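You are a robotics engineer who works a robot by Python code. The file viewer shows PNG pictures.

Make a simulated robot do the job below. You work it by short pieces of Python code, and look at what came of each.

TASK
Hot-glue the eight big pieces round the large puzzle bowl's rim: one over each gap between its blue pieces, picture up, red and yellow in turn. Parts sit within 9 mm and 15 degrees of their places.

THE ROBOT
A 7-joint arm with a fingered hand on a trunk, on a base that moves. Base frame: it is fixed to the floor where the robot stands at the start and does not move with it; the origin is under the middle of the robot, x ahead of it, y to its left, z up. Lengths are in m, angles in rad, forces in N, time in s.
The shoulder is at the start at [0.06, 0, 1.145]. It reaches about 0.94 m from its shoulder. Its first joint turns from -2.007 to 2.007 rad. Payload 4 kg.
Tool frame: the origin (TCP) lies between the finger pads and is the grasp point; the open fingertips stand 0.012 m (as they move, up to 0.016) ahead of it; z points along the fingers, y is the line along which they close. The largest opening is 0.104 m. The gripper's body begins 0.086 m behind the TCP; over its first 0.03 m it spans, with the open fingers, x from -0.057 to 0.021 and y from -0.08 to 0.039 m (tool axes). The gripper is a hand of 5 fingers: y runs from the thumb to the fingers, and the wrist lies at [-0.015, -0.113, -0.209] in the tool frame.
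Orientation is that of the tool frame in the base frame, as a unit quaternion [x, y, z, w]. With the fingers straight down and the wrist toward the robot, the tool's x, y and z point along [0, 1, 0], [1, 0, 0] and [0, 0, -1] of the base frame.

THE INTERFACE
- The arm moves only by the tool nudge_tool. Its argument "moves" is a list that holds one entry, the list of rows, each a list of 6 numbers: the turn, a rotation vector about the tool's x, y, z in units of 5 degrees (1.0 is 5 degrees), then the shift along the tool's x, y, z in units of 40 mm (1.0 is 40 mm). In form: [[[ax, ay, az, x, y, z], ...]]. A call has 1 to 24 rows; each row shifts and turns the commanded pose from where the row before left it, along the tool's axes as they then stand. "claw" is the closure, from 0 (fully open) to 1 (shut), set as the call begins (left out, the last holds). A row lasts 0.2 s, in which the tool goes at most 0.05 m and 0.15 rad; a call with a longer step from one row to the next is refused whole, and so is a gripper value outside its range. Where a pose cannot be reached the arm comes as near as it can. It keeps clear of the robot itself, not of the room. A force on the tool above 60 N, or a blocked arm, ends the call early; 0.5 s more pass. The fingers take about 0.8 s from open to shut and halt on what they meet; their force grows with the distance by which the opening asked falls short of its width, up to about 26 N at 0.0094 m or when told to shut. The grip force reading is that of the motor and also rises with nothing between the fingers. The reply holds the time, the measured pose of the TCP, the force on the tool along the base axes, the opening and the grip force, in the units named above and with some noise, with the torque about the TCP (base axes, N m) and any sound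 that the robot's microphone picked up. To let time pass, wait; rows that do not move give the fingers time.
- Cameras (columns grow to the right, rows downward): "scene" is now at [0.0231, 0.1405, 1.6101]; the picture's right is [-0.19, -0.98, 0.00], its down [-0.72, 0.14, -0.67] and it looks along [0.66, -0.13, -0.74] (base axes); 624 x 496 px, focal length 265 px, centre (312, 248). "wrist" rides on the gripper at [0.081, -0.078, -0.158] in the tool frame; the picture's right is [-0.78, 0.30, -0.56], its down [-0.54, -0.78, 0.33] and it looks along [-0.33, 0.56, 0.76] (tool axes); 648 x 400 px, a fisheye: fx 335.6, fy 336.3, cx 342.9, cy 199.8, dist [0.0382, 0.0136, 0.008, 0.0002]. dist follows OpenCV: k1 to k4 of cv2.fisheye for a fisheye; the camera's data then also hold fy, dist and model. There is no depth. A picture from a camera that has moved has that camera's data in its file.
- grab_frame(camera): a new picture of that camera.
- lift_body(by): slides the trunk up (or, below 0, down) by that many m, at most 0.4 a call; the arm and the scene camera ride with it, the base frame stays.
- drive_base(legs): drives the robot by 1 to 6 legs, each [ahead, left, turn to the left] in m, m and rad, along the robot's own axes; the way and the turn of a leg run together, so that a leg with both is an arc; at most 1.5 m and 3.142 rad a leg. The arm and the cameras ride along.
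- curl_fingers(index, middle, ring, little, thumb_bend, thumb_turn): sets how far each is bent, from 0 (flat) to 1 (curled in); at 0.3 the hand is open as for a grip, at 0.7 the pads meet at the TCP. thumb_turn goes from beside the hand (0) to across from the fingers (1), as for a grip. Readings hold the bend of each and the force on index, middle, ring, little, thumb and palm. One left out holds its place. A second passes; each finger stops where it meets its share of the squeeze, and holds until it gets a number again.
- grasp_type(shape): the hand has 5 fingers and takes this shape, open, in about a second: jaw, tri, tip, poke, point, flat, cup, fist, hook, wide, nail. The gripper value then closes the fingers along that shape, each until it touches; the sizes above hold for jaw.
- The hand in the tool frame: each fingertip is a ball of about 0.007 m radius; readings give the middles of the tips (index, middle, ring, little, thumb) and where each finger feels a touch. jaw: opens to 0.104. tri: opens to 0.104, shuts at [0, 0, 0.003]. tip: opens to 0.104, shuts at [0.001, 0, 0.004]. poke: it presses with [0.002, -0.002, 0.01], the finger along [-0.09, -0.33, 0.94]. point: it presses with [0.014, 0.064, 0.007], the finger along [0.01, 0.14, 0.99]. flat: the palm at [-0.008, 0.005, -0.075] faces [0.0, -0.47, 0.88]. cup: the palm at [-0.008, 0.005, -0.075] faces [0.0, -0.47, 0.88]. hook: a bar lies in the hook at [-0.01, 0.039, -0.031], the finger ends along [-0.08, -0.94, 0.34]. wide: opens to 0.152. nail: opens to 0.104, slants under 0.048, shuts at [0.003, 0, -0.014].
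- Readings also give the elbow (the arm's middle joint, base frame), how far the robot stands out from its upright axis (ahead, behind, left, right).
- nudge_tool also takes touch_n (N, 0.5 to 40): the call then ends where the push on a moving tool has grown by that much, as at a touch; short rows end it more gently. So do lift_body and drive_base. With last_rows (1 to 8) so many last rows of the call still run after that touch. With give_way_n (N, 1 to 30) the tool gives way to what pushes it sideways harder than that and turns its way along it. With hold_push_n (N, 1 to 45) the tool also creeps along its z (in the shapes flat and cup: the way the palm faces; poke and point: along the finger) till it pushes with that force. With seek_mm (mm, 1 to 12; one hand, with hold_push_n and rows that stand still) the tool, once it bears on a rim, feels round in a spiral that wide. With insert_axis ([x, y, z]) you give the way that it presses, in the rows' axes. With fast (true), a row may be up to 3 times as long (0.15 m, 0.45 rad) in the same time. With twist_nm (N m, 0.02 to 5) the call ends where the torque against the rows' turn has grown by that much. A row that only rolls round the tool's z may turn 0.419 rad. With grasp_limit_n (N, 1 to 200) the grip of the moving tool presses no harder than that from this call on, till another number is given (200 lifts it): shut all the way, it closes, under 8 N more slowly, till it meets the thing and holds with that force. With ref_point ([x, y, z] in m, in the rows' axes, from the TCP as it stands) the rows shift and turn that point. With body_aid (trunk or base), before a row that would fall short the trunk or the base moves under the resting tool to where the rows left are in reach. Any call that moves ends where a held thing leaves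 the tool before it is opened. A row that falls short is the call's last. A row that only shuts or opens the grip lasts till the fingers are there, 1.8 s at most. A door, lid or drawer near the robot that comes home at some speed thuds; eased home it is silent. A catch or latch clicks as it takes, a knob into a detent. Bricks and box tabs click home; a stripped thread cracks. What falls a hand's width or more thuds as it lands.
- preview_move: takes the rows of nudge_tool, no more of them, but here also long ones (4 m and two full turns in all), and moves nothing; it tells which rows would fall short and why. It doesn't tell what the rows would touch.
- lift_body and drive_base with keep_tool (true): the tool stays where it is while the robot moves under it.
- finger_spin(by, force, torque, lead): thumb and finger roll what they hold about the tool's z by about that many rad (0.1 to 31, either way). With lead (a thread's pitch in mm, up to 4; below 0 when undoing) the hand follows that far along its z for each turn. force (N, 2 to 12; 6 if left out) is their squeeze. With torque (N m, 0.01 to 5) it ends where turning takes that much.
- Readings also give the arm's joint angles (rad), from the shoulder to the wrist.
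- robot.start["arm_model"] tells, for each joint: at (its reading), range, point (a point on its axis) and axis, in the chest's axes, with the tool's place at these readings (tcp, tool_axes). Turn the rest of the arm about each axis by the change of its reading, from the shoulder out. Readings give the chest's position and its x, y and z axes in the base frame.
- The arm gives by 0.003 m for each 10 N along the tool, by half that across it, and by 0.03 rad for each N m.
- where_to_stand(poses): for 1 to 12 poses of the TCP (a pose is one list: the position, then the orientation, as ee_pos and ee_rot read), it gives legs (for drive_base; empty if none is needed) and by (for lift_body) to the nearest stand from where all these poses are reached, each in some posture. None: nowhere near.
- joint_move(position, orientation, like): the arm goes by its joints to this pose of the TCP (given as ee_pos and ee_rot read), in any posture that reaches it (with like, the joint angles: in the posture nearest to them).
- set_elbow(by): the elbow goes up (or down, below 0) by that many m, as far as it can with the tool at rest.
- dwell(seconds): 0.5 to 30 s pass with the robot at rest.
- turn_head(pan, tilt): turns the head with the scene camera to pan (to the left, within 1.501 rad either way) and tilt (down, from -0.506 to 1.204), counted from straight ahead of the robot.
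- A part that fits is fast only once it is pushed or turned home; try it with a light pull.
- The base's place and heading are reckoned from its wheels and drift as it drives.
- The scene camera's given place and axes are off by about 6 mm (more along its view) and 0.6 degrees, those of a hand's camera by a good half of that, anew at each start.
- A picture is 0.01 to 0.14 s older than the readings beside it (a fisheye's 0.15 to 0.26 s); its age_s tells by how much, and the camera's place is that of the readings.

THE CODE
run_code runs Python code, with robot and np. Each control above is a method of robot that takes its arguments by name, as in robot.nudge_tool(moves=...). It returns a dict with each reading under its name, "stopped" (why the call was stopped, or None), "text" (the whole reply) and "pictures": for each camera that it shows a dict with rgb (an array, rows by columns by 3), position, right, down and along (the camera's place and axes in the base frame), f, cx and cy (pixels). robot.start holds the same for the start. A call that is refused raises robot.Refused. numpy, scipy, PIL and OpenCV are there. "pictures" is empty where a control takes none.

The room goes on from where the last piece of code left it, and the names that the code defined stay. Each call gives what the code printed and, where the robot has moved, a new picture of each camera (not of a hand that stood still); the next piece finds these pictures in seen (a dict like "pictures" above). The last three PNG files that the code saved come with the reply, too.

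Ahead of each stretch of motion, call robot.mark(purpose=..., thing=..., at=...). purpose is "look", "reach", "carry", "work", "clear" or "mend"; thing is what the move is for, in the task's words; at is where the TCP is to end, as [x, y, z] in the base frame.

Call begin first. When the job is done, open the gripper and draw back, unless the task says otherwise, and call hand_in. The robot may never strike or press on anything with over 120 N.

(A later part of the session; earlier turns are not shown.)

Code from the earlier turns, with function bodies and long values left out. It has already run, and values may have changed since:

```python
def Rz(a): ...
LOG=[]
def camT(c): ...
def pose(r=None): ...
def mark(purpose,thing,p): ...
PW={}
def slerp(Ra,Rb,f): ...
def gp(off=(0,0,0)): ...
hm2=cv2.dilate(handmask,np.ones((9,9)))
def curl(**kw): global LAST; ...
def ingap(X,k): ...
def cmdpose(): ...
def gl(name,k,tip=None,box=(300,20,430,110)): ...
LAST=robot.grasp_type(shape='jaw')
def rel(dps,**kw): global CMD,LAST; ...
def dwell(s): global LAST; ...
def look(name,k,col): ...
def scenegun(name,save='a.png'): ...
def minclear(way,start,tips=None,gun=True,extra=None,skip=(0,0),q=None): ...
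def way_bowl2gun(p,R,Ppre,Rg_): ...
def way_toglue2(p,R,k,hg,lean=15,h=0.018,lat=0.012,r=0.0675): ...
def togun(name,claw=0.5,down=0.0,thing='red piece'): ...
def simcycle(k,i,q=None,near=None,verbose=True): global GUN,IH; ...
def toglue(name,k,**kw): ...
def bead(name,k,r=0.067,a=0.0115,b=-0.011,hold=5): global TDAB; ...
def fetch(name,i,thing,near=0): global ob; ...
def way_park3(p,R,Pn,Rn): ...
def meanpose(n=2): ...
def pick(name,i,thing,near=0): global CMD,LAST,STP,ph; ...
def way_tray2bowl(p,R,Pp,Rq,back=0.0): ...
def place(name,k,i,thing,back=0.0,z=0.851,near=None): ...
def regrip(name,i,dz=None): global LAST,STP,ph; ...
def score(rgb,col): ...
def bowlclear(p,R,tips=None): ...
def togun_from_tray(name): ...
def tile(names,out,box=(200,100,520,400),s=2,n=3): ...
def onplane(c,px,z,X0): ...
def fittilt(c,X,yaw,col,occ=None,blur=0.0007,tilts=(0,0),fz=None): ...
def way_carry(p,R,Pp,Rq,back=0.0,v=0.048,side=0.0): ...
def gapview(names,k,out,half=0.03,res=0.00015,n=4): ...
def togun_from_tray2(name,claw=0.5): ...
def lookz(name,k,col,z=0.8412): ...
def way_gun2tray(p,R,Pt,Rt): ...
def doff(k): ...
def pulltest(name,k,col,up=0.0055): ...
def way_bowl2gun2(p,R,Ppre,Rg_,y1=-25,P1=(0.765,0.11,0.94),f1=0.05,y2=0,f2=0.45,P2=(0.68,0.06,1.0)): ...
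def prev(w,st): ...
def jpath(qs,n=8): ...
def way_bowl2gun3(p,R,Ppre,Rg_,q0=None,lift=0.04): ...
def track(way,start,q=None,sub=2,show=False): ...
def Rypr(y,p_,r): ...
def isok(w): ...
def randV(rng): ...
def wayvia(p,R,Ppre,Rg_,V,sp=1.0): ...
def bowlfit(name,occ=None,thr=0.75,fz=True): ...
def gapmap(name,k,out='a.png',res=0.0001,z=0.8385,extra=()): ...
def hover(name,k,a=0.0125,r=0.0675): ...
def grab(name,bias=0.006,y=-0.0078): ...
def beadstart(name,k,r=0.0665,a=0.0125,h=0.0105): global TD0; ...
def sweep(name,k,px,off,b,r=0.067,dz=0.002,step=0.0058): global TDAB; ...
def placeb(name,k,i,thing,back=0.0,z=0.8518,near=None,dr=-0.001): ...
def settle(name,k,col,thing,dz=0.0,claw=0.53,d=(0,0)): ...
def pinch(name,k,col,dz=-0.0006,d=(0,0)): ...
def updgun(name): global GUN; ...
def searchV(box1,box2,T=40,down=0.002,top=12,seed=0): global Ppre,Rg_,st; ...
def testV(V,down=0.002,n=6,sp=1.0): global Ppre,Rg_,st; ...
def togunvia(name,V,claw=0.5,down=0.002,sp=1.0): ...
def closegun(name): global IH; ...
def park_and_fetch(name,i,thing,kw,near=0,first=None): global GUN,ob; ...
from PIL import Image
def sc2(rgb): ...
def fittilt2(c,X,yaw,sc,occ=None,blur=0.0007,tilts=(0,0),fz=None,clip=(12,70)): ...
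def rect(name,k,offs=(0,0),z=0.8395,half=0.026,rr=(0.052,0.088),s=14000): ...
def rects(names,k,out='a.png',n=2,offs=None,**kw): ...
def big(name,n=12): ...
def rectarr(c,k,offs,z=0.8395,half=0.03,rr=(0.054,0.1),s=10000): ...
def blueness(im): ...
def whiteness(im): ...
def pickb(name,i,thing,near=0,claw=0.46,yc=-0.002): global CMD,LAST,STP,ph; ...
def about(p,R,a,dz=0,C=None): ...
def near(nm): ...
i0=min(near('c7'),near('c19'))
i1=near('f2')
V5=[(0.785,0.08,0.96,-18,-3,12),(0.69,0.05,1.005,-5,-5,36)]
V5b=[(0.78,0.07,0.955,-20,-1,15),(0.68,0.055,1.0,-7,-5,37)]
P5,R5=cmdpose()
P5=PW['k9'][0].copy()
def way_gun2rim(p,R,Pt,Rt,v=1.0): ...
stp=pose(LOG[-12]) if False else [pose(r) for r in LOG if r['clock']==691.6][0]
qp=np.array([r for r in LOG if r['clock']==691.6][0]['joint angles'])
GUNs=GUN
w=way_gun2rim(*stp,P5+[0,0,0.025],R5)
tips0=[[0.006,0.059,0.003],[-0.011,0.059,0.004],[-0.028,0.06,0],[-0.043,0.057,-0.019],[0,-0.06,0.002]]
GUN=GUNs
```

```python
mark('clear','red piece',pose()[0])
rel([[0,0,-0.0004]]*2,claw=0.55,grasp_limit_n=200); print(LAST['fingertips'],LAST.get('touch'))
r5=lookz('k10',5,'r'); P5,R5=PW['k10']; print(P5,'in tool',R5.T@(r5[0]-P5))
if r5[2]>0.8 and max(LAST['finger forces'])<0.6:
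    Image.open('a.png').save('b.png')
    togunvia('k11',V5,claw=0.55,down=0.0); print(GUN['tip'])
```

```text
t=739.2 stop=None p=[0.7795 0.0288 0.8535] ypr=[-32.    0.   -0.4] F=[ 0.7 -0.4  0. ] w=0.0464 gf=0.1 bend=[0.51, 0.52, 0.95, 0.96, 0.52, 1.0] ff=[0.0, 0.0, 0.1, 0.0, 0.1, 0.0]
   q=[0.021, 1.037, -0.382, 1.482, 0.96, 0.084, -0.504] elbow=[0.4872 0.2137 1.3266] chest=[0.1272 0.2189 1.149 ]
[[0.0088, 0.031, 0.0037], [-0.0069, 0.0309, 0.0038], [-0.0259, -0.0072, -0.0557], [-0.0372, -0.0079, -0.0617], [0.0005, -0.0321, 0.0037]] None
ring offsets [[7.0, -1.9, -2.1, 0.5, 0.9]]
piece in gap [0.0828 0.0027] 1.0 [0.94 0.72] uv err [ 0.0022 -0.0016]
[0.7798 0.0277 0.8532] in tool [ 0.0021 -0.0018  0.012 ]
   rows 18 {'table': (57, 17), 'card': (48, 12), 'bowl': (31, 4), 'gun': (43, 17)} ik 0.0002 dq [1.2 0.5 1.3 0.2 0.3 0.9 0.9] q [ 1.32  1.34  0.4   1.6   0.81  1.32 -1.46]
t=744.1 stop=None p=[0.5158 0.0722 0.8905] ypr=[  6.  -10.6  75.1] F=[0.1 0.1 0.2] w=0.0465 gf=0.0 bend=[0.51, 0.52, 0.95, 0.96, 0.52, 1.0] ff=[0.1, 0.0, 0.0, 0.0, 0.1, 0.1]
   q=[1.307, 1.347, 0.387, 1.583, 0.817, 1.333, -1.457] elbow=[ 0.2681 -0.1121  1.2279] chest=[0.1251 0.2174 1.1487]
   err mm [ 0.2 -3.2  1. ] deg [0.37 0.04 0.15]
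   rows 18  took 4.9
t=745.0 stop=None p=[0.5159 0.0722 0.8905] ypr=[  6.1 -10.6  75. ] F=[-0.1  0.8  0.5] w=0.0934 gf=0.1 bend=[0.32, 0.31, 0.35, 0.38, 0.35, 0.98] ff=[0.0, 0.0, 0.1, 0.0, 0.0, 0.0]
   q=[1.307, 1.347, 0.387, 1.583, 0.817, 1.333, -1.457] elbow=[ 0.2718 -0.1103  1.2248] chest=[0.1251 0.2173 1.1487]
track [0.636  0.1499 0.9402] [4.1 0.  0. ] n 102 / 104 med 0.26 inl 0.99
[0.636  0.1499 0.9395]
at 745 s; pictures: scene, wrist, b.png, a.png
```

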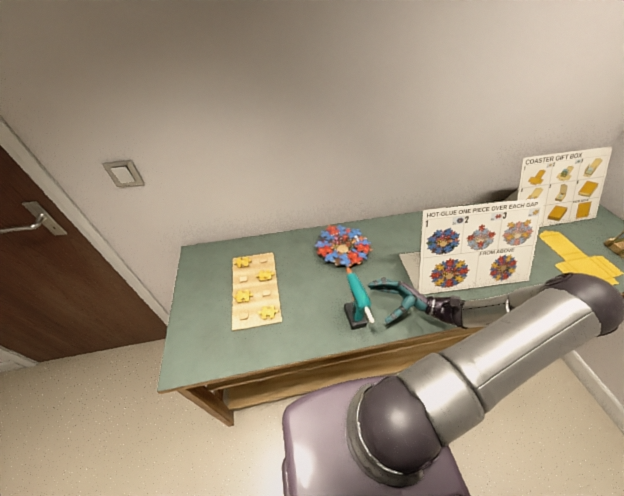

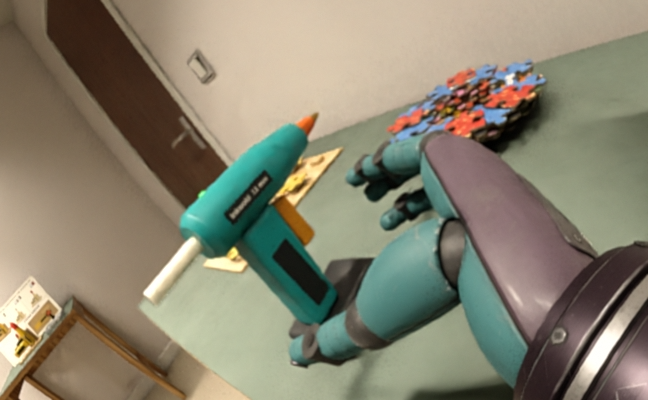

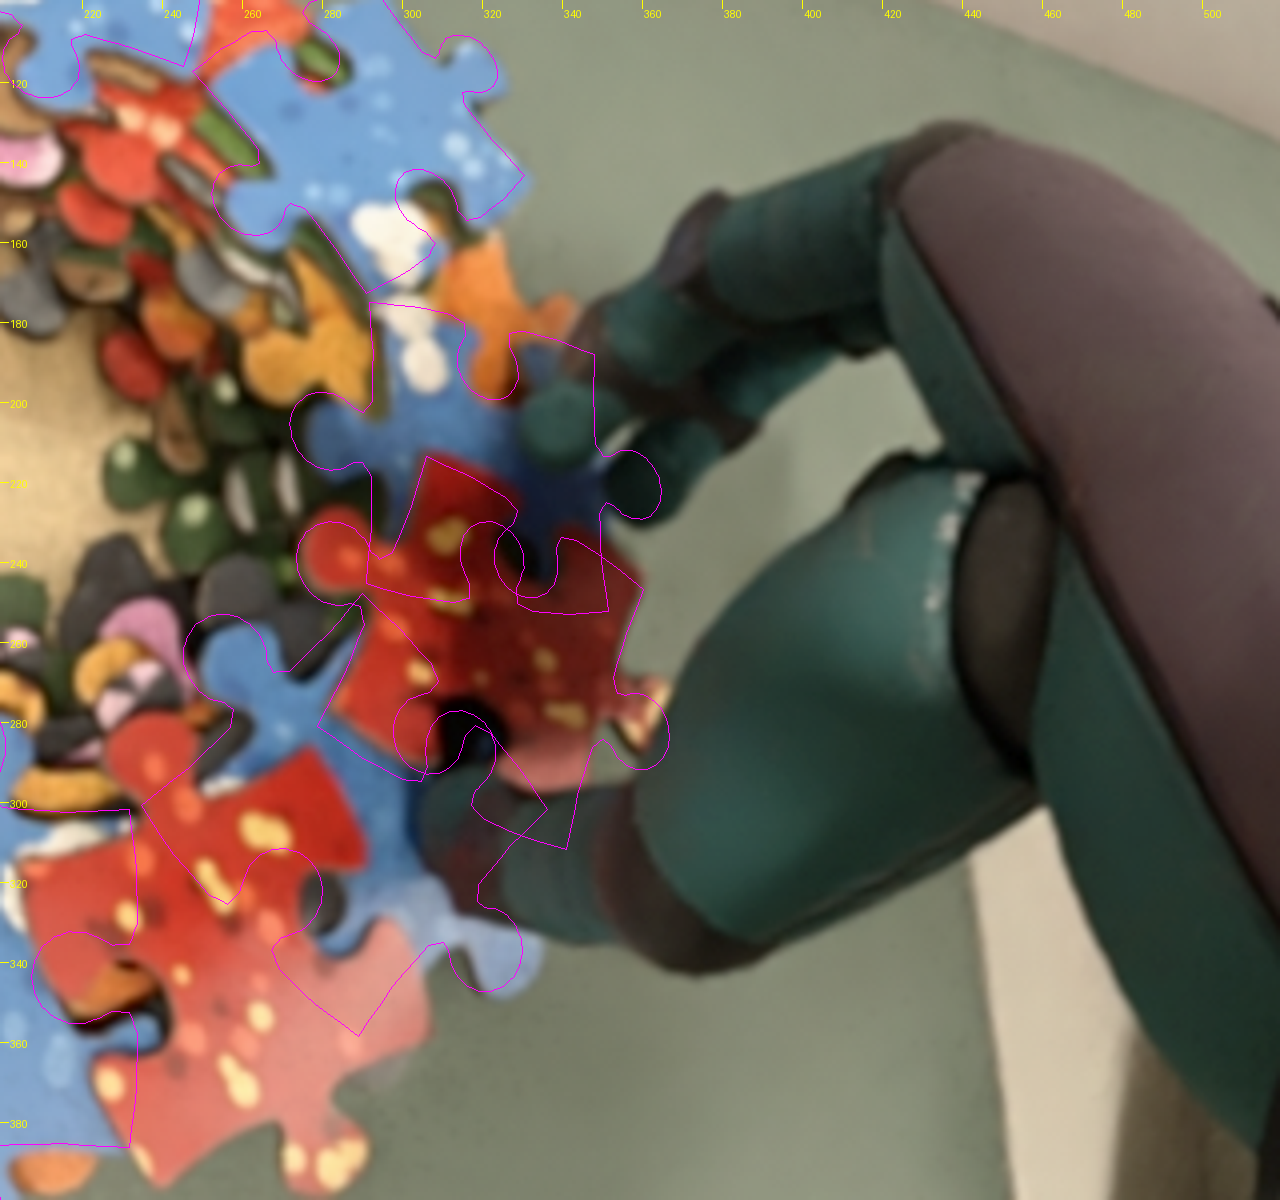

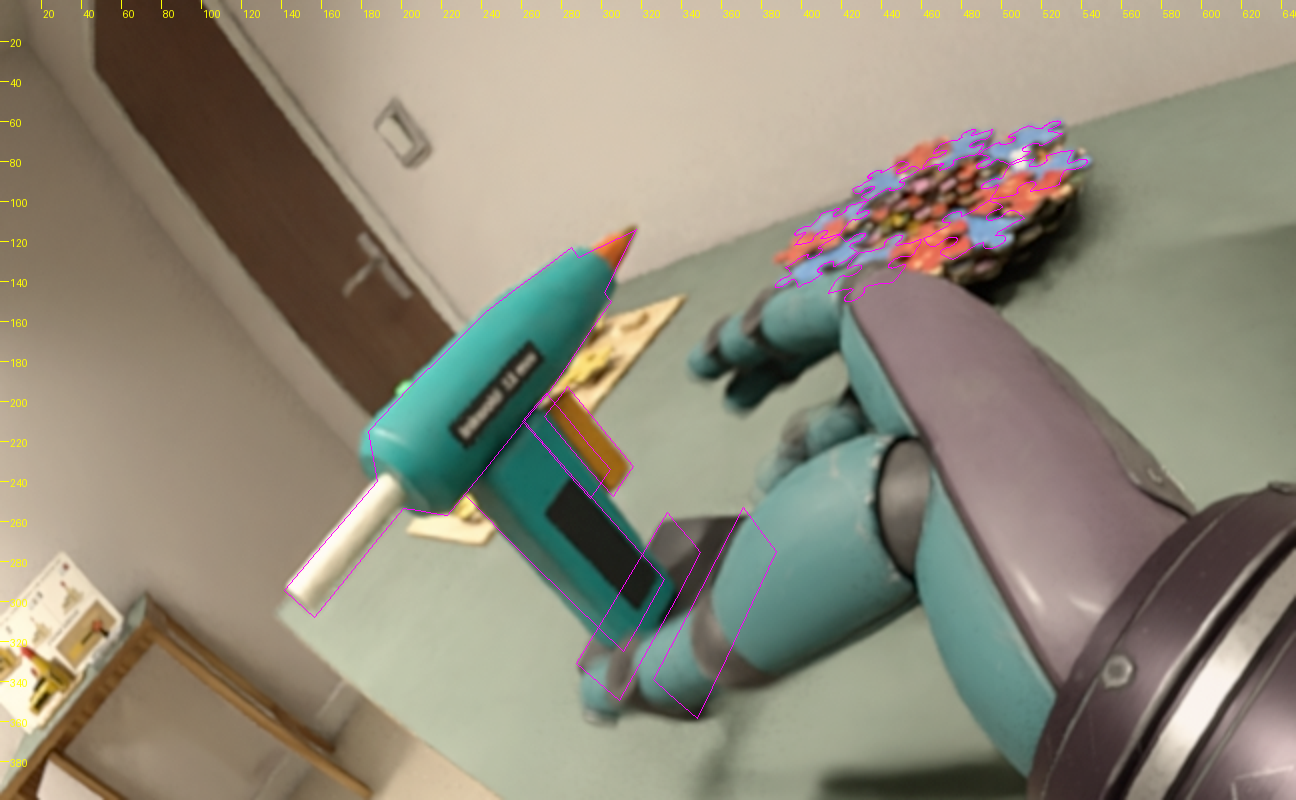

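```python
for j in list(range(82,88))+list(range(108,117))+list(range(157,167))+list(range(183,191))+list(range(204,221))+list(range(234,242))+list(range(251,262)):
    r=LOG[j]; t=np.array(r['fingertips']); print(j,r['clock'],round(pose(r)[0][2],3),r['bend'][:5],r['finger forces'][:5],'y',t[[0,1,2,4],1].round(4).tolist())
```

```text
82 231.0 0.872 [0.45, 0.63, 0.59, 0.47, 0.54] [4.4, 2.4, 0.0, 0.0, 5.4] y [0.0408, 0.0162, 0.0224, -0.0292]
83 232.9 0.907 [0.46, 0.64, 0.6, 0.5, 0.56] [6.3, 4.7, 0.0, 0.0, 10.9] y [0.0383, 0.0149, 0.0199, -0.0283]
84 237.2 0.971 [0.46, 0.63, 0.6, 0.53, 0.55] [7.3, 7.9, 0.0, 0.0, 11.7] y [0.0383, 0.0153, 0.0199, -0.0267]
85 238.3 0.963 [0.46, 0.63, 0.6, 0.53, 0.55] [7.4, 8.0, 0.1, 0.1, 11.8] y [0.0383, 0.0165, 0.0199, -0.0267]
86 240.4 0.964 [0.48, 0.63, 0.61, 0.62, 0.55] [12.2, 12.7, 0.0, 0.1, 21.4] y [0.036, 0.0165, 0.0188, -0.0249]
87 243.2 0.875 [0.47, 0.65, 0.61, 0.62, 0.55] [7.1, 6.9, 0.1, 0.0, 14.0] y [0.0372, 0.0143, 0.0188, -0.0277]
108 311.1 0.873 [0.42, 0.61, 0.57, 0.57, 0.57] [4.5, 2.3, 0.0, 0.0, 7.1] y [0.0431, 0.0188, 0.0239, -0.0245]
109 316.7 0.974 [0.43, 0.6, 0.58, 0.57, 0.58] [6.8, 7.7, 0.1, 0.2, 11.0] y [0.0424, 0.0203, 0.0232, -0.0232]
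110 318.0 0.962 [0.43, 0.6, 0.58, 0.57, 0.58] [6.9, 7.6, 0.0, 0.0, 10.8] y [0.0424, 0.0203, 0.0232, -0.0232]
111 320.6 0.962 [0.45, 0.59, 0.59, 0.58, 0.59] [11.4, 13.3, 0.0, 0.1, 21.0] y [0.0397, 0.0211, 0.0224, -0.0205]
112 321.6 0.962 [0.45, 0.56, 0.59, 0.58, 0.61] [13.1, 8.1, 0.5, 0.0, 18.1] y [0.0402, 0.0228, 0.0221, -0.0198]
113 323.1 0.963 [0.45, 0.56, 0.59, 0.58, 0.61] [13.4, 8.0, 0.5, 0.0, 18.4] y [0.0402, 0.0228, 0.0221, -0.0204]
114 324.0 0.963 [0.41, 0.53, 0.58, 0.58, 0.61] [11.3, 6.9, 1.4, 0.0, 16.0] y [0.0441, 0.0252, 0.023, -0.0179]
115 324.9 0.963 [0.33, 0.5, 0.56, 0.58, 0.62] [6.1, 7.5, 3.4, 0.1, 14.0] y [0.0529, 0.0278, 0.0256, -0.0137]
116 328.2 0.873 [0.34, 0.51, 0.56, 0.58, 0.62] [5.7, 7.0, 3.0, 0.0, 16.0] y [0.0529, 0.0278, 0.0247, -0.0137]
157 417.4 0.871 [0.44, 0.62, 0.57, 0.57, 0.55] [4.3, 2.6, 0.1, 0.0, 7.1] y [0.0427, 0.017, 0.0241, -0.0273]
158 421.7 0.971 [0.44, 0.61, 0.58, 0.58, 0.56] [7.3, 7.1, 0.0, 0.4, 11.0] y [0.0419, 0.0184, 0.024, -0.0249]
159 422.7 0.962 [0.44, 0.61, 0.58, 0.58, 0.57] [7.1, 6.8, 0.0, 0.0, 10.6] y [0.0419, 0.0187, 0.024, -0.0236]
160 425.1 0.964 [0.45, 0.6, 0.58, 0.59, 0.57] [11.3, 13.8, 0.0, 0.1, 21.4] y [0.0388, 0.0181, 0.0235, -0.0231]
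161 425.6 0.964 [0.45, 0.6, 0.58, 0.59, 0.57] [11.4, 13.8, 0.0, 0.0, 21.5] y [0.0388, 0.0181, 0.0235, -0.0231]
162 426.7 0.963 [0.45, 0.58, 0.58, 0.59, 0.59] [13.0, 9.4, 0.0, 0.1, 18.8] y [0.0388, 0.0212, 0.0235, -0.0208]
163 428.3 0.97 [0.45, 0.58, 0.58, 0.59, 0.59] [13.2, 9.4, 0.1, 0.0, 18.7] y [0.0388, 0.0217, 0.0235, -0.0208]
164 430.1 0.97 [0.35, 0.52, 0.56, 0.59, 0.61] [5.7, 7.9, 2.1, 0.0, 12.5] y [0.0537, 0.027, 0.0245, -0.0142]
165 433.4 0.872 [0.35, 0.52, 0.57, 0.59, 0.61] [5.3, 7.5, 1.4, 0.0, 14.6] y [0.0538, 0.0269, 0.0236, -0.0151]
166 437.9 0.849 [0.3, 0.3, 0.3, 0.3, 0.18] [0.0, 0.0, 0.0, 0.0, 0.0] y [0.0581, 0.0589, 0.0602, -0.0597]
183 469.6 0.872 [0.44, 0.63, 0.58, 0.58, 0.55] [3.4, 3.2, 0.0, 0.0, 6.9] y [0.0414, 0.016, 0.0233, -0.0279]
184 473.9 0.97 [0.45, 0.62, 0.58, 0.59, 0.57] [6.7, 8.5, 0.1, 0.1, 11.4] y [0.0397, 0.0174, 0.0233, -0.0258]
185 475.1 0.961 [0.46, 0.61, 0.6, 0.6, 0.57] [11.2, 13.5, 0.0, 0.0, 21.2] y [0.0381, 0.0181, 0.0204, -0.0244]
186 476.0 0.961 [0.46, 0.6, 0.6, 0.6, 0.57] [12.1, 11.8, 0.1, 0.0, 20.1] y [0.0381, 0.0198, 0.0204, -0.0219]
187 477.4 0.961 [0.44, 0.56, 0.59, 0.6, 0.59] [14.1, 6.7, 1.2, 0.1, 18.3] y [0.0406, 0.0222, 0.0209, -0.0184]
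188 479.1 0.966 [0.44, 0.56, 0.59, 0.6, 0.59] [13.8, 6.2, 1.0, 0.5, 17.4] y [0.0406, 0.0237, 0.0213, -0.0184]
189 479.9 0.971 [0.41, 0.55, 0.58, 0.6, 0.59] [10.6, 2.4, 2.4, 0.3, 12.1] y [0.0449, 0.0263, 0.0224, -0.0176]
190 482.4 0.872 [0.38, 0.54, 0.57, 0.6, 0.59] [7.1, 1.7, 2.6, 0.3, 11.4] y [0.0489, 0.0272, 0.023, -0.0161]
204 537.5 0.873 [0.37, 0.64, 0.55, 0.55, 0.53] [0.1, 5.8, 0.0, 0.1, 5.5] y [0.0462, 0.014, 0.027, -0.0297]
205 538.4 0.872 [0.43, 0.63, 0.56, 0.56, 0.53] [0.9, 9.3, 0.0, 0.0, 10.7] y [0.0415, 0.015, 0.0264, -0.0277]
206 539.4 0.873 [0.44, 0.62, 0.57, 0.57, 0.63] [4.9, 1.2, 0.0, 0.0, 6.7] y [0.0402, 0.015, 0.0252, -0.0281]
207 540.3 0.873 [0.44, 0.62, 0.57, 0.57, 0.67] [5.3, 0.4, 0.0, 0.0, 6.4] y [0.0402, 0.0173, 0.0252, -0.0278]
208 542.8 0.873 [0.31, 0.3, 0.3, 0.33, 0.3] [0.0, 0.1, 0.1, 0.1, 0.0] y [0.0577, 0.0583, 0.0594, -0.0595]
209 543.6 0.873 [0.31, 0.3, 0.3, 0.33, 0.3] [0.0, 0.1, 0.0, 0.0, 0.0] y [0.0577, 0.0583, 0.0594, -0.0595]
210 547.8 0.872 [0.36, 0.61, 0.52, 0.53, 0.54] [0.0, 5.5, 0.0, 0.1, 5.3] y [0.0493, 0.0194, 0.0305, -0.0247]
211 548.9 0.872 [0.38, 0.62, 0.52, 0.53, 0.55] [4.3, 3.1, 0.1, 0.0, 6.7] y [0.0445, 0.0166, 0.0305, -0.027]
212 555.0 0.873 [0.31, 0.3, 0.3, 0.33, 0.33] [0.0, 0.0, 0.0, 0.0, 0.0] y [0.0571, 0.0594, 0.0591, -0.0588]
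213 561.4 0.873 [0.38, 0.63, 0.55, 0.55, 0.54] [1.2, 5.1, 0.0, 0.0, 6.2] y [0.0436, 0.0142, 0.0271, -0.029]
214 567.5 0.873 [0.31, 0.3, 0.3, 0.3, 0.33] [0.0, 0.0, 0.0, 0.0, 0.0] y [0.0584, 0.0596, 0.0586, -0.0597]
215 573.7 0.872 [0.4, 0.59, 0.55, 0.44, 0.57] [2.8, 2.3, 0.1, 0.0, 5.0] y [0.0457, 0.0214, 0.0272, -0.0233]
216 578.0 0.976 [0.41, 0.58, 0.57, 0.45, 0.59] [5.8, 7.5, 0.0, 0.0, 9.8] y [0.0452, 0.0215, 0.0252, -0.0213]
217 579.9 0.964 [0.43, 0.58, 0.56, 0.48, 0.59] [11.1, 12.5, 0.0, 0.0, 20.1] y [0.0416, 0.0237, 0.0259, -0.0186]
218 581.3 0.964 [0.41, 0.55, 0.57, 0.49, 0.61] [12.4, 8.9, 0.7, 0.0, 18.2] y [0.044, 0.026, 0.0248, -0.0158]
219 583.2 0.969 [0.41, 0.55, 0.57, 0.49, 0.61] [12.6, 8.0, 0.5, 0.1, 17.3] y [0.044, 0.0261, 0.0248, -0.0158]
220 585.9 0.875 [0.39, 0.53, 0.56, 0.49, 0.62] [8.2, 1.8, 1.1, 0.1, 11.0] y [0.0483, 0.028, 0.0248, -0.0147]
234 639.1 0.873 [0.42, 0.61, 0.55, 0.55, 0.56] [2.8, 3.8, 0.0, 0.1, 6.2] y [0.044, 0.0193, 0.0271, -0.0252]
235 643.7 0.972 [0.42, 0.6, 0.55, 0.55, 0.57] [5.2, 8.8, 0.0, 0.1, 10.6] y [0.043, 0.0202, 0.0271, -0.023]
236 645.0 0.965 [0.44, 0.59, 0.56, 0.56, 0.59] [10.8, 13.3, 0.1, 0.0, 20.7] y [0.041, 0.0213, 0.0262, -0.0208]
237 645.8 0.966 [0.44, 0.59, 0.56, 0.56, 0.59] [10.5, 13.8, 0.0, 0.0, 20.9] y [0.041, 0.0213, 0.0262, -0.0211]
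238 646.7 0.966 [0.41, 0.52, 0.55, 0.56, 0.61] [14.6, 1.0, 2.3, 0.5, 14.1] y [0.0456, 0.0313, 0.0284, -0.015]
239 648.3 0.967 [0.41, 0.52, 0.55, 0.56, 0.61] [14.5, 1.1, 2.3, 0.5, 14.0] y [0.0456, 0.0313, 0.0266, -0.015]
240 649.2 0.966 [0.35, 0.51, 0.54, 0.56, 0.62] [6.3, 7.3, 2.7, 0.9, 13.1] y [0.0537, 0.0315, 0.028, -0.0117]
241 651.9 0.87 [0.35, 0.51, 0.55, 0.56, 0.62] [6.0, 5.9, 2.2, 0.7, 13.2] y [0.0533, 0.0308, 0.0281, -0.0116]
251 673.8 0.873 [0.3, 0.3, 0.3, 0.33, 0.34] [0.0, 0.0, 0.1, 0.0, 0.0] y [0.0592, 0.059, 0.0599, -0.0605]
252 677.4 0.872 [0.42, 0.6, 0.55, 0.55, 0.57] [3.8, 2.7, 0.0, 0.1, 7.0] y [0.044, 0.0205, 0.027, -0.0251]
253 682.6 0.977 [0.42, 0.59, 0.55, 0.55, 0.58] [6.6, 7.7, 0.1, 0.2, 10.8] y [0.044, 0.0204, 0.027, -0.0226]
254 683.9 0.965 [0.44, 0.58, 0.56, 0.55, 0.6] [11.1, 12.8, 0.0, 0.0, 20.5] y [0.0407, 0.0219, 0.0261, -0.0202]
255 684.8 0.965 [0.41, 0.52, 0.55, 0.56, 0.61] [14.5, 2.5, 1.9, 0.6, 15.2] y [0.0445, 0.0302, 0.0275, -0.0138]
256 686.3 0.968 [0.41, 0.52, 0.55, 0.56, 0.61] [14.6, 2.4, 1.9, 0.5, 15.3] y [0.0439, 0.0302, 0.0275, -0.0138]
257 687.1 0.968 [0.35, 0.51, 0.54, 0.55, 0.63] [6.7, 7.4, 2.5, 1.0, 13.0] y [0.0534, 0.0309, 0.0283, -0.012]
258 688.0 0.968 [0.36, 0.51, 0.55, 0.55, 0.63] [7.7, 7.2, 2.4, 1.0, 13.5] y [0.0526, 0.0296, 0.0283, -0.0137]
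259 691.6 0.874 [0.35, 0.51, 0.55, 0.55, 0.63] [6.0, 5.8, 2.3, 1.0, 13.8] y [0.053, 0.0305, 0.0283, -0.012]
260 696.0 0.85 [0.31, 0.3, 0.3, 0.32, 0.35] [0.0, 0.0, 0.0, 0.1, 0.0] y [0.0575, 0.0595, 0.0593, -0.059]
261 697.0 0.85 [0.32, 0.3, 0.92, 0.93, 0.35] [0.1, 0.0, 0.0, 0.0, 0.0] y [0.0541, 0.0593, -0.0068, -0.0604]
at 745 s; pictures: none, as the robot has not moved
```

```python
ok=grab('l1',bias=0.0025,y=-0.007); print(ok)
if ok: print(hover('l2',6,a=0.018,r=0.067))
```

```text
t=746.9 stop=None p=[0.5133 0.1358 0.8724] ypr=[  6.8 -11.   74.9] F=[-1.   0.2  0.4] w=0.096 gf=0.0 bend=[0.32, 0.3, 0.3, 0.3, 0.33, 0.98] ff=[0.0, 0.0, 0.1, 0.0, 0.1, 0.1]
   q=[1.271, 1.391, 0.403, 1.702, 0.857, 1.21, -1.58] elbow=[ 0.2824 -0.1115  1.212 ] chest=[0.125  0.2183 1.1496]
   err mm [ 0.1  0.8 -0.1] deg [ 0.25 -0.33 -0.06]
   rows 6  took 1.9
   offset [ 0.0027 -0.0062  0.0029]
t=751.0 stop=None p=[0.5134 0.1353 0.8722] ypr=[  6.9 -10.9  75. ] F=[1.2 0.3 1.9] w=0.0417 gf=7.9 bend=[0.42, 0.61, 0.57, 0.57, 0.56, 1.0] ff=[4.0, 2.5, 0.1, 0.1, 5.9, 0.0]
   q=[1.271, 1.391, 0.403, 1.7, 0.855, 1.211, -1.578] elbow=[ 0.2861 -0.1108  1.2118] chest=[0.125  0.2184 1.1496]
[[0.0055, 0.0426, 0.004], [-0.0109, 0.0178, 0.0053], [-0.0274, 0.0254, 0.0], [-0.0421, 0.0271, -0.0115], [0.0009, -0.026, 0.0029]] [[0.0075, 0.0385, 0.0043], [-0.0106, 0.0124, 0.0035], None, None, [-0.001, -0.0201, 0.0031]]
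track [0.6346 0.1473 0.9399] [3.6 0.1 0.4] n 96 / 104 med 0.24 inl 0.98
   tip px [360.2  67.7]
fingers on gun [[-0.0813, 0.0019, -0.0555], [-0.1024, -0.0025, -0.076], [-0.1477, -0.0044, -0.0725]]
True
   rows 20 {'table': (29, 3), 'card': (67, 17), 'bowl': (37, 17)} ik 0.0002 dq [0.2 0.2 0.2 0.1 0.6 0.4 0.5] q [ 0.99  1.16  0.73  1.78  2.26  0.51 -0.49]
t=755.5 stop=None p=[0.7956 0.1056 0.9715] ypr=[-21.7  68.6 134.4] F=[ 0.   0.3 -4.1] w=0.0398 gf=14.0 bend=[0.44, 0.61, 0.58, 0.58, 0.57, 1.0] ff=[6.8, 7.9, 0.1, 0.0, 11.0, 0.0]
   q=[0.99, 1.171, 0.726, 1.782, 2.251, 0.51, -0.501] elbow=[ 0.3602 -0.0525  1.2875] chest=[0.1264 0.2187 1.1493]
   err mm [-0.4  0.9 -2. ] deg [-0.27  0.05  0.12]
   rows 20  took 4.5
[[0.0061, 0.0408, 0.0042], [-0.0115, 0.0186, 0.004], [-0.0263, 0.0235, -0.0002], [-0.0423, 0.0251, -0.0119], [-0.0003, -0.025, 0.0031]] [[0.0066, 0.0362, 0.004], [-0.0106, 0.0148, 0.0041], None, None, [-0.0006, -0.0179, 0.0032]]
track [0.8503 0.0407 0.8611] [-3.1 75.1 72. ] n 90 / 104 med 0.24 inl 0.97
   tip px [350.1  66.4]
tip in gap [0.0684 0.0146 0.0229]
fingers on gun [[-0.0836, 0.0015, -0.056], [-0.1029, -0.0029, -0.0763], [-0.1477, -0.0043, -0.0713]]
ring offsets [[7.0, -3.6, -1.5, 0.7, 0.9]]
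l2 n 1 bowl dx,dy,dphi,dz [-4.32 -2.02  0.67  0.  ] rms 0.0
[-4.3163 -2.0218  0.6712  0.    ]
at 755 s; pictures: scene, wrist, a.png, b.png
```

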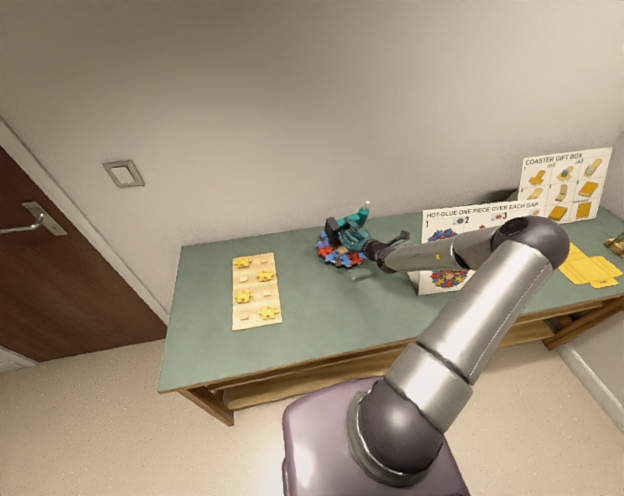

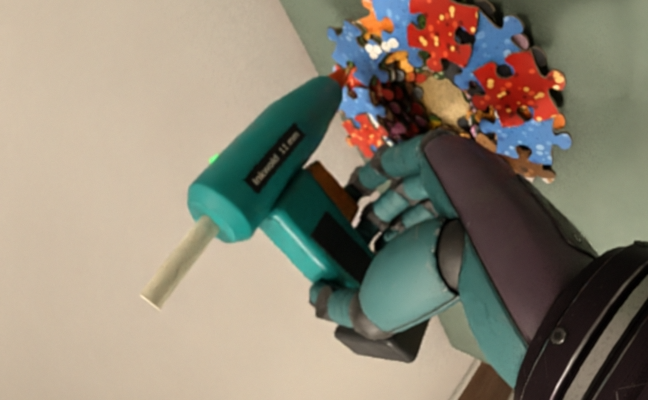

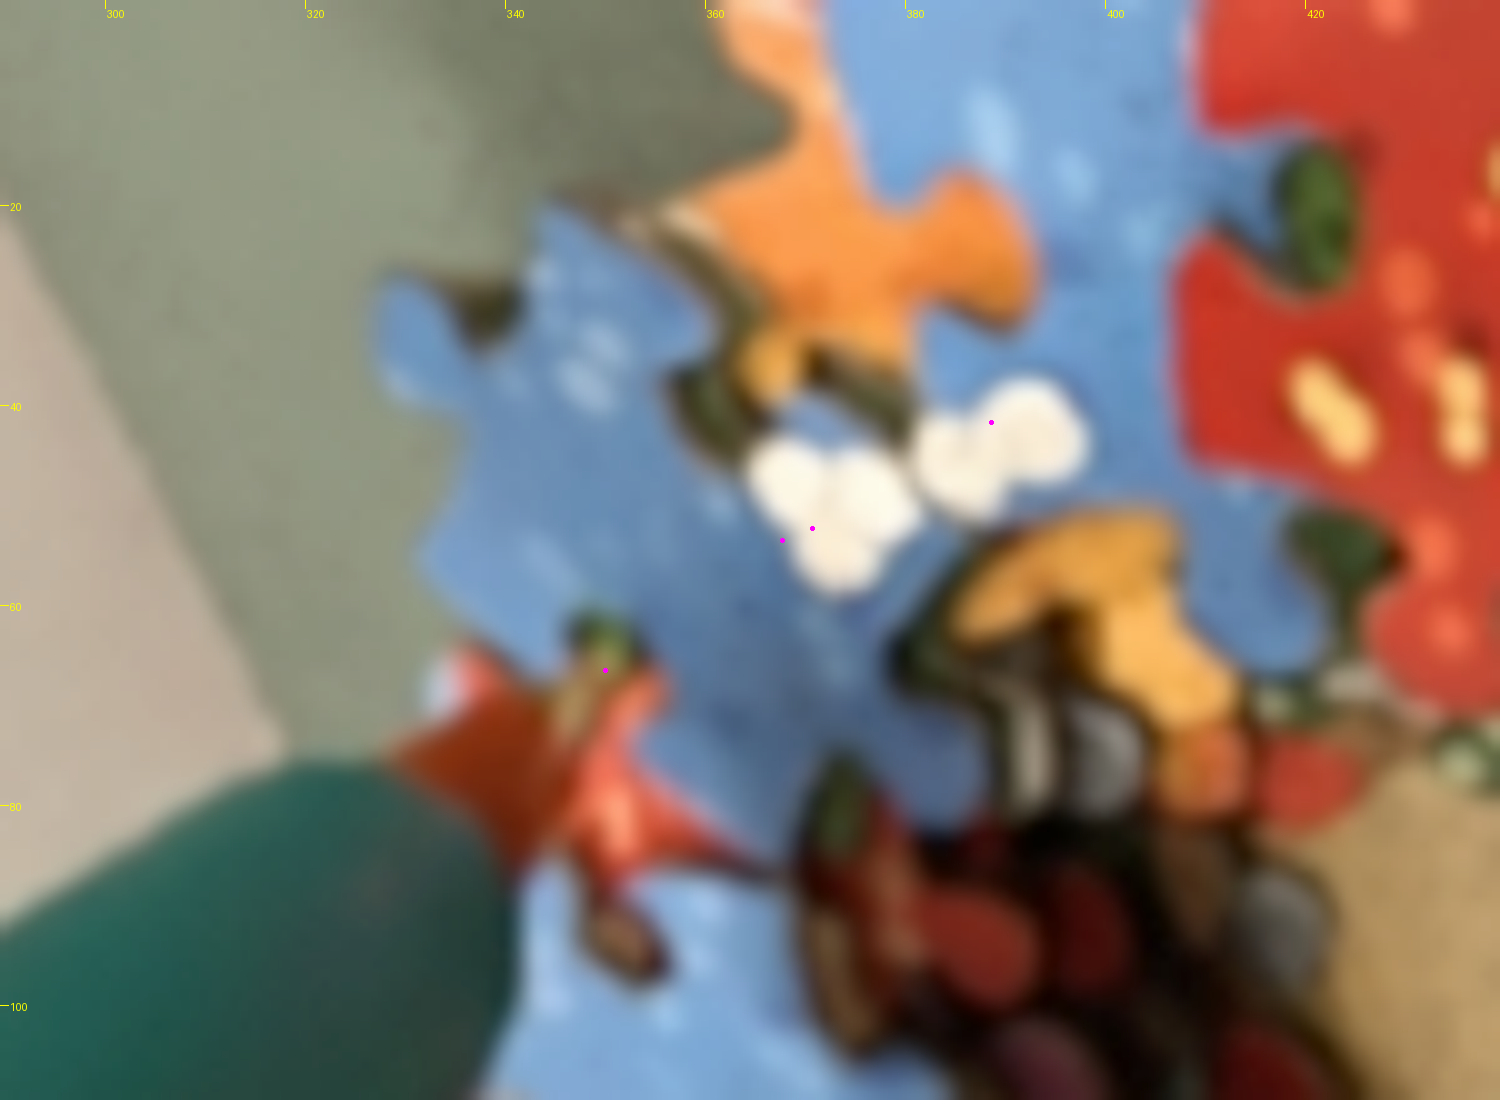

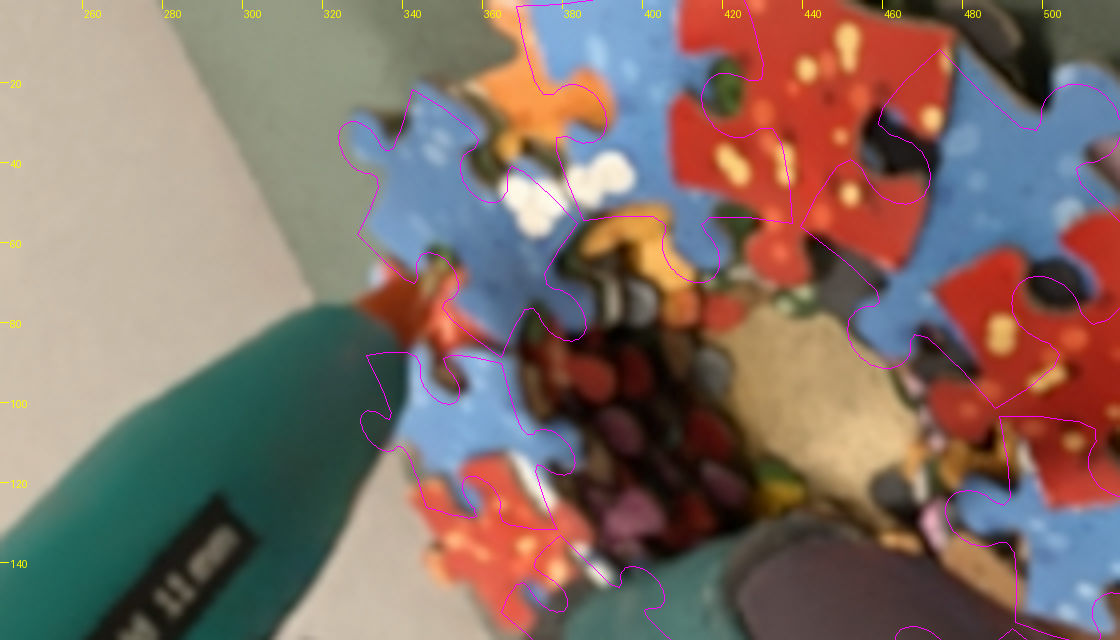

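```python
T,Rg=beadstart('l3',6,r=0.0665,a=0.017,h=0.0115)
if LAST['finger forces'][0]<12.2:
    curl(middle=0.8)
    T,Rg=gl('l4',6,box=(300,10,430,100)); off=bowlfit('l4',hm2); print('dab would land',ingap(T+doff(6),6)[:2])
    rects(['l3','l4'],6,out='b.png',half=0.03)
```

```text
t=756.7 stop=None p=[0.794  0.1085 0.9616] ypr=[-21.8  68.4 134.4] F=[-0.3 -1.2 -3.8] w=0.0358 gf=26.4 bend=[0.45, 0.6, 0.59, 0.59, 0.57, 1.0] ff=[11.3, 14.1, 0.0, 0.0, 21.6, 0.0]
   q=[0.977, 1.19, 0.71, 1.78, 2.258, 0.529, -0.518] elbow=[ 0.3658 -0.0502  1.2814] chest=[0.1264 0.2188 1.1493]
   err mm [ 0.4  0.2 -0.8] deg [-0.07 -0.14 -0.  ]
[[0.0058, 0.0394, 0.0035], [-0.0111, 0.0195, 0.0051], [-0.0271, 0.0221, -0.0003], [-0.043, 0.0232, -0.0121], [0.0011, -0.0214, 0.0019]] [[0.007, 0.0351, 0.0037], [-0.01, 0.0158, 0.0048], None, None, [0.0002, -0.0183, 0.0021]]
track [0.8466 0.0427 0.8461] [-0.9 75.6 75.4] n 92 / 104 med 0.26 inl 0.96
   tip px [353.8  64.4]
tip in gap [0.0656 0.0116 0.0078]
fingers on gun [[-0.0868, 0.0008, -0.0565], [-0.1038, -0.002, -0.0762], [-0.146, -0.0054, -0.0699]]
l3 n 0 bowl dx,dy,dphi,dz [0. 0. 0. 0.] rms 0.0
dab would land [0.0671 0.0164]
t=757.6 stop=None p=[0.7941 0.1084 0.9618] ypr=[-21.8  68.4 134.4] F=[-0.   0.4 -3.8] w=0.0456 gf=20.8 bend=[0.45, 0.58, 0.59, 0.59, 0.58, 1.0] ff=[13.1, 9.8, 0.0, 0.1, 19.3, 0.0]
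   q=[0.977, 1.189, 0.71, 1.78, 2.258, 0.529, -0.518] elbow=[ 0.3658 -0.0502  1.2814] chest=[0.1264 0.2188 1.1493]
   tips [[0.0058, 0.0394, 0.0035], [-0.0136, 0.0207, 0.0065], [-0.0271, 0.0221, -0.0003], [-0.043, 0.0232, -0.0121], [-0.0009, -0.0205, 0.0024]] touch [[0.0062, 0.0348, 0.0043], [-0.0126, 0.0173, 0.0064], None, None, [-0.0008, -0.0165, 0.0025]]
[[0.0058, 0.0394, 0.0035], [-0.0136, 0.0207, 0.0065], [-0.0271, 0.0221, -0.0003], [-0.043, 0.0232, -0.0121], [-0.0009, -0.0205, 0.0024]] [[0.0062, 0.0348, 0.0043], [-0.0126, 0.0173, 0.0064], None, None, [-0.0008, -0.0165, 0.0025]]
track [0.8464 0.0421 0.8454] [-1.7 74.1 77.4] n 88 / 104 med 0.26 inl 0.95
   tip px [354.4  63.8]
tip in gap [0.0661 0.0112 0.0072]
fingers on gun [[-0.0881, 0.0008, -0.0561], [-0.1038, -0.0017, -0.0781], [-0.1464, -0.0045, -0.0706]]
l4 n 0 bowl dx,dy,dphi,dz [0. 0. 0. 0.] rms 0.0
dab would land [0.0676 0.016 ]
l3 n 0 bowl dx,dy,dphi,dz [0. 0. 0. 0.] rms 0.0
l4 n 0 bowl dx,dy,dphi,dz [0. 0. 0. 0.] rms 0.0
at 758 s; pictures: scene, wrist, a.png, b.png
```

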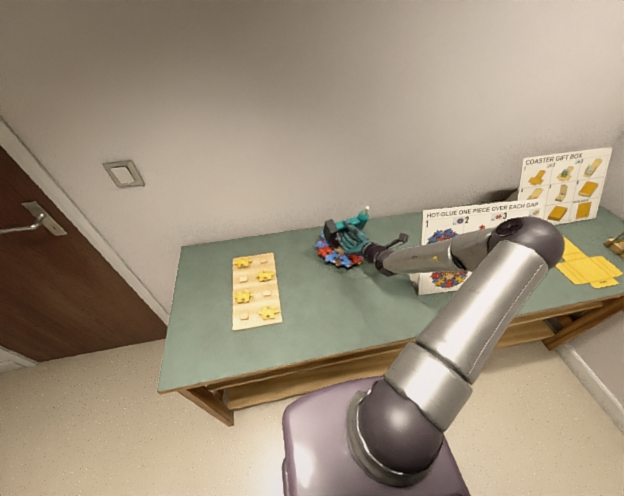

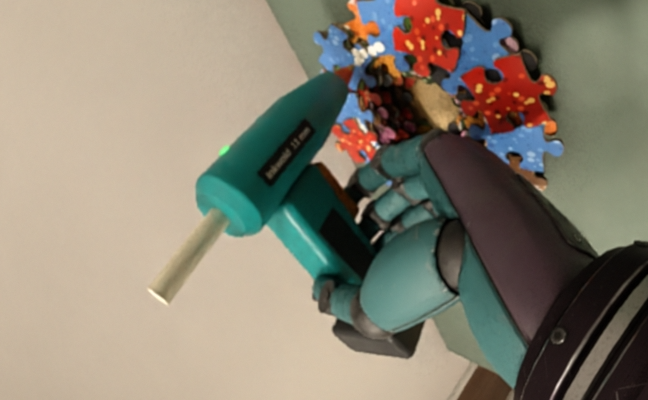

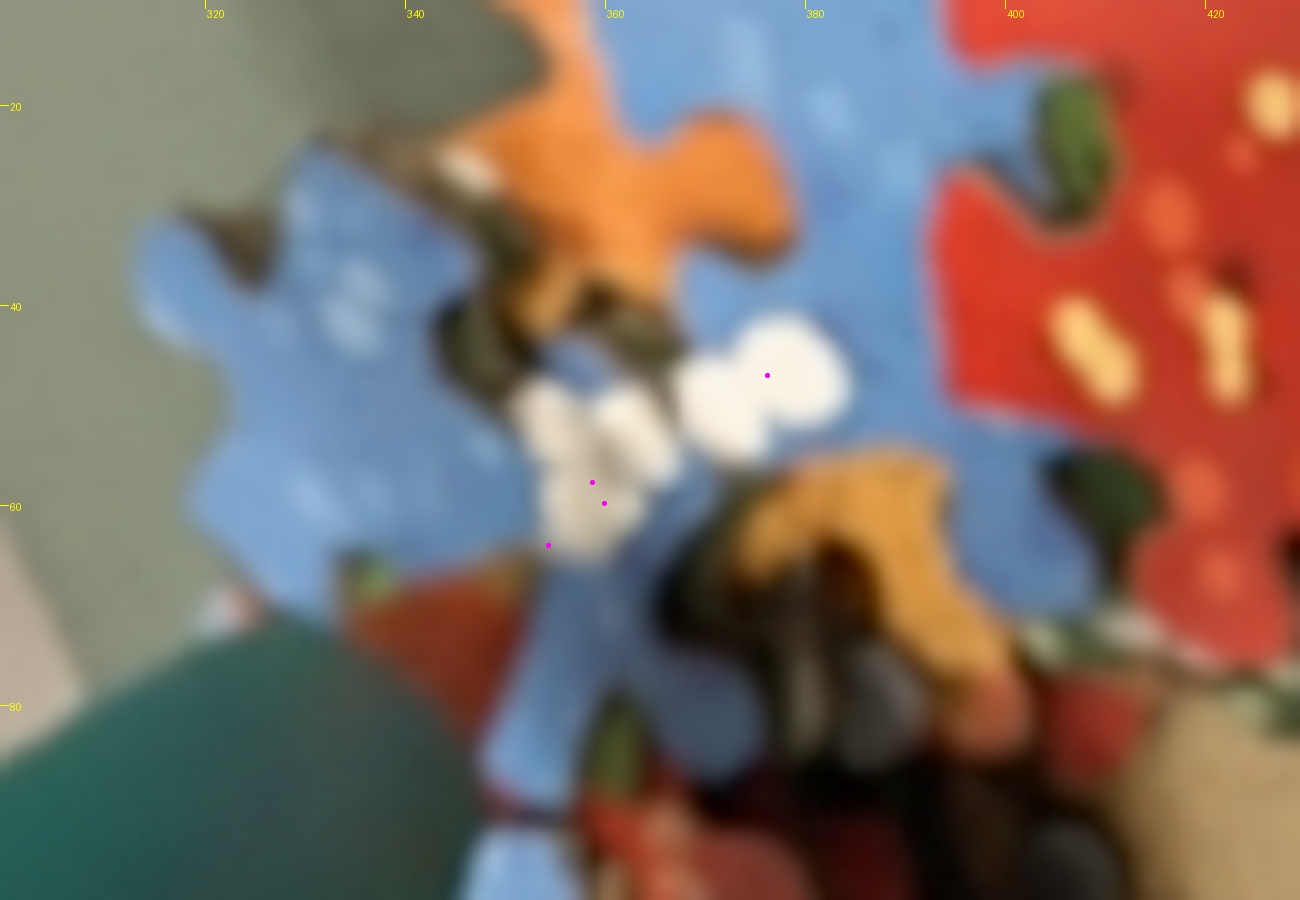

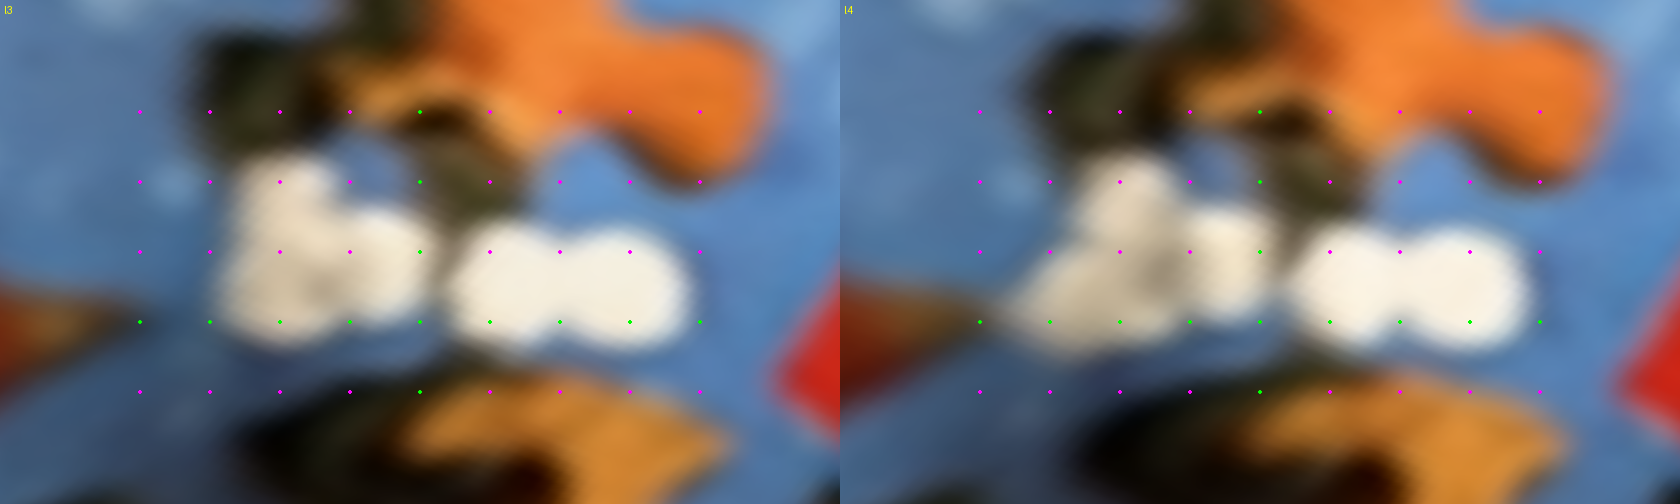

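```python
off=np.array([-2.75,-3.3])
T,Rg=sweep('l4',6,(358,60.8),off,-0.0145,r=0.0682,dz=0.002)
rects(['l3','l4s'],6,out='b.png',half=0.03,offs=[off,off])
```

```text
first dab [0.0639 0.0154]
t=759.3 stop=None p=[0.7663 0.0967 0.9644] ypr=[-21.9  68.5 134.1] F=[-0.2  0.3 -3.8] w=0.0456 gf=21.2 bend=[0.45, 0.58, 0.59, 0.59, 0.58, 1.0] ff=[13.1, 9.8, 0.1, 0.0, 19.3, 0.1]
   q=[1.045, 1.161, 0.702, 1.854, 2.211, 0.557, -0.506] elbow=[ 0.3441 -0.0609  1.2909] chest=[0.1262 0.2187 1.1493]
[[0.0058, 0.0394, 0.0035], [-0.0136, 0.0207, 0.0065], [-0.0271, 0.0221, -0.0003], [-0.043, 0.0232, -0.0121], [-0.0009, -0.0205, 0.0024]] [[0.006, 0.0348, 0.0046], [-0.0119, 0.0173, 0.0067], None, None, [-0.0021, -0.016, 0.0026]]
track [0.82   0.0323 0.851 ] [-1.6 73.2 77.3] n 89 / 104 med 0.26 inl 0.93
   tip px [352.5  65. ]
tip in gap [ 0.0688 -0.0169  0.0127]
fingers on gun [[-0.088, 0.0003, -0.0559], [-0.1038, -0.002, -0.0778], [-0.1464, -0.0042, -0.0702]]
at 759 s; pictures: scene, wrist, a.png, b.png
```

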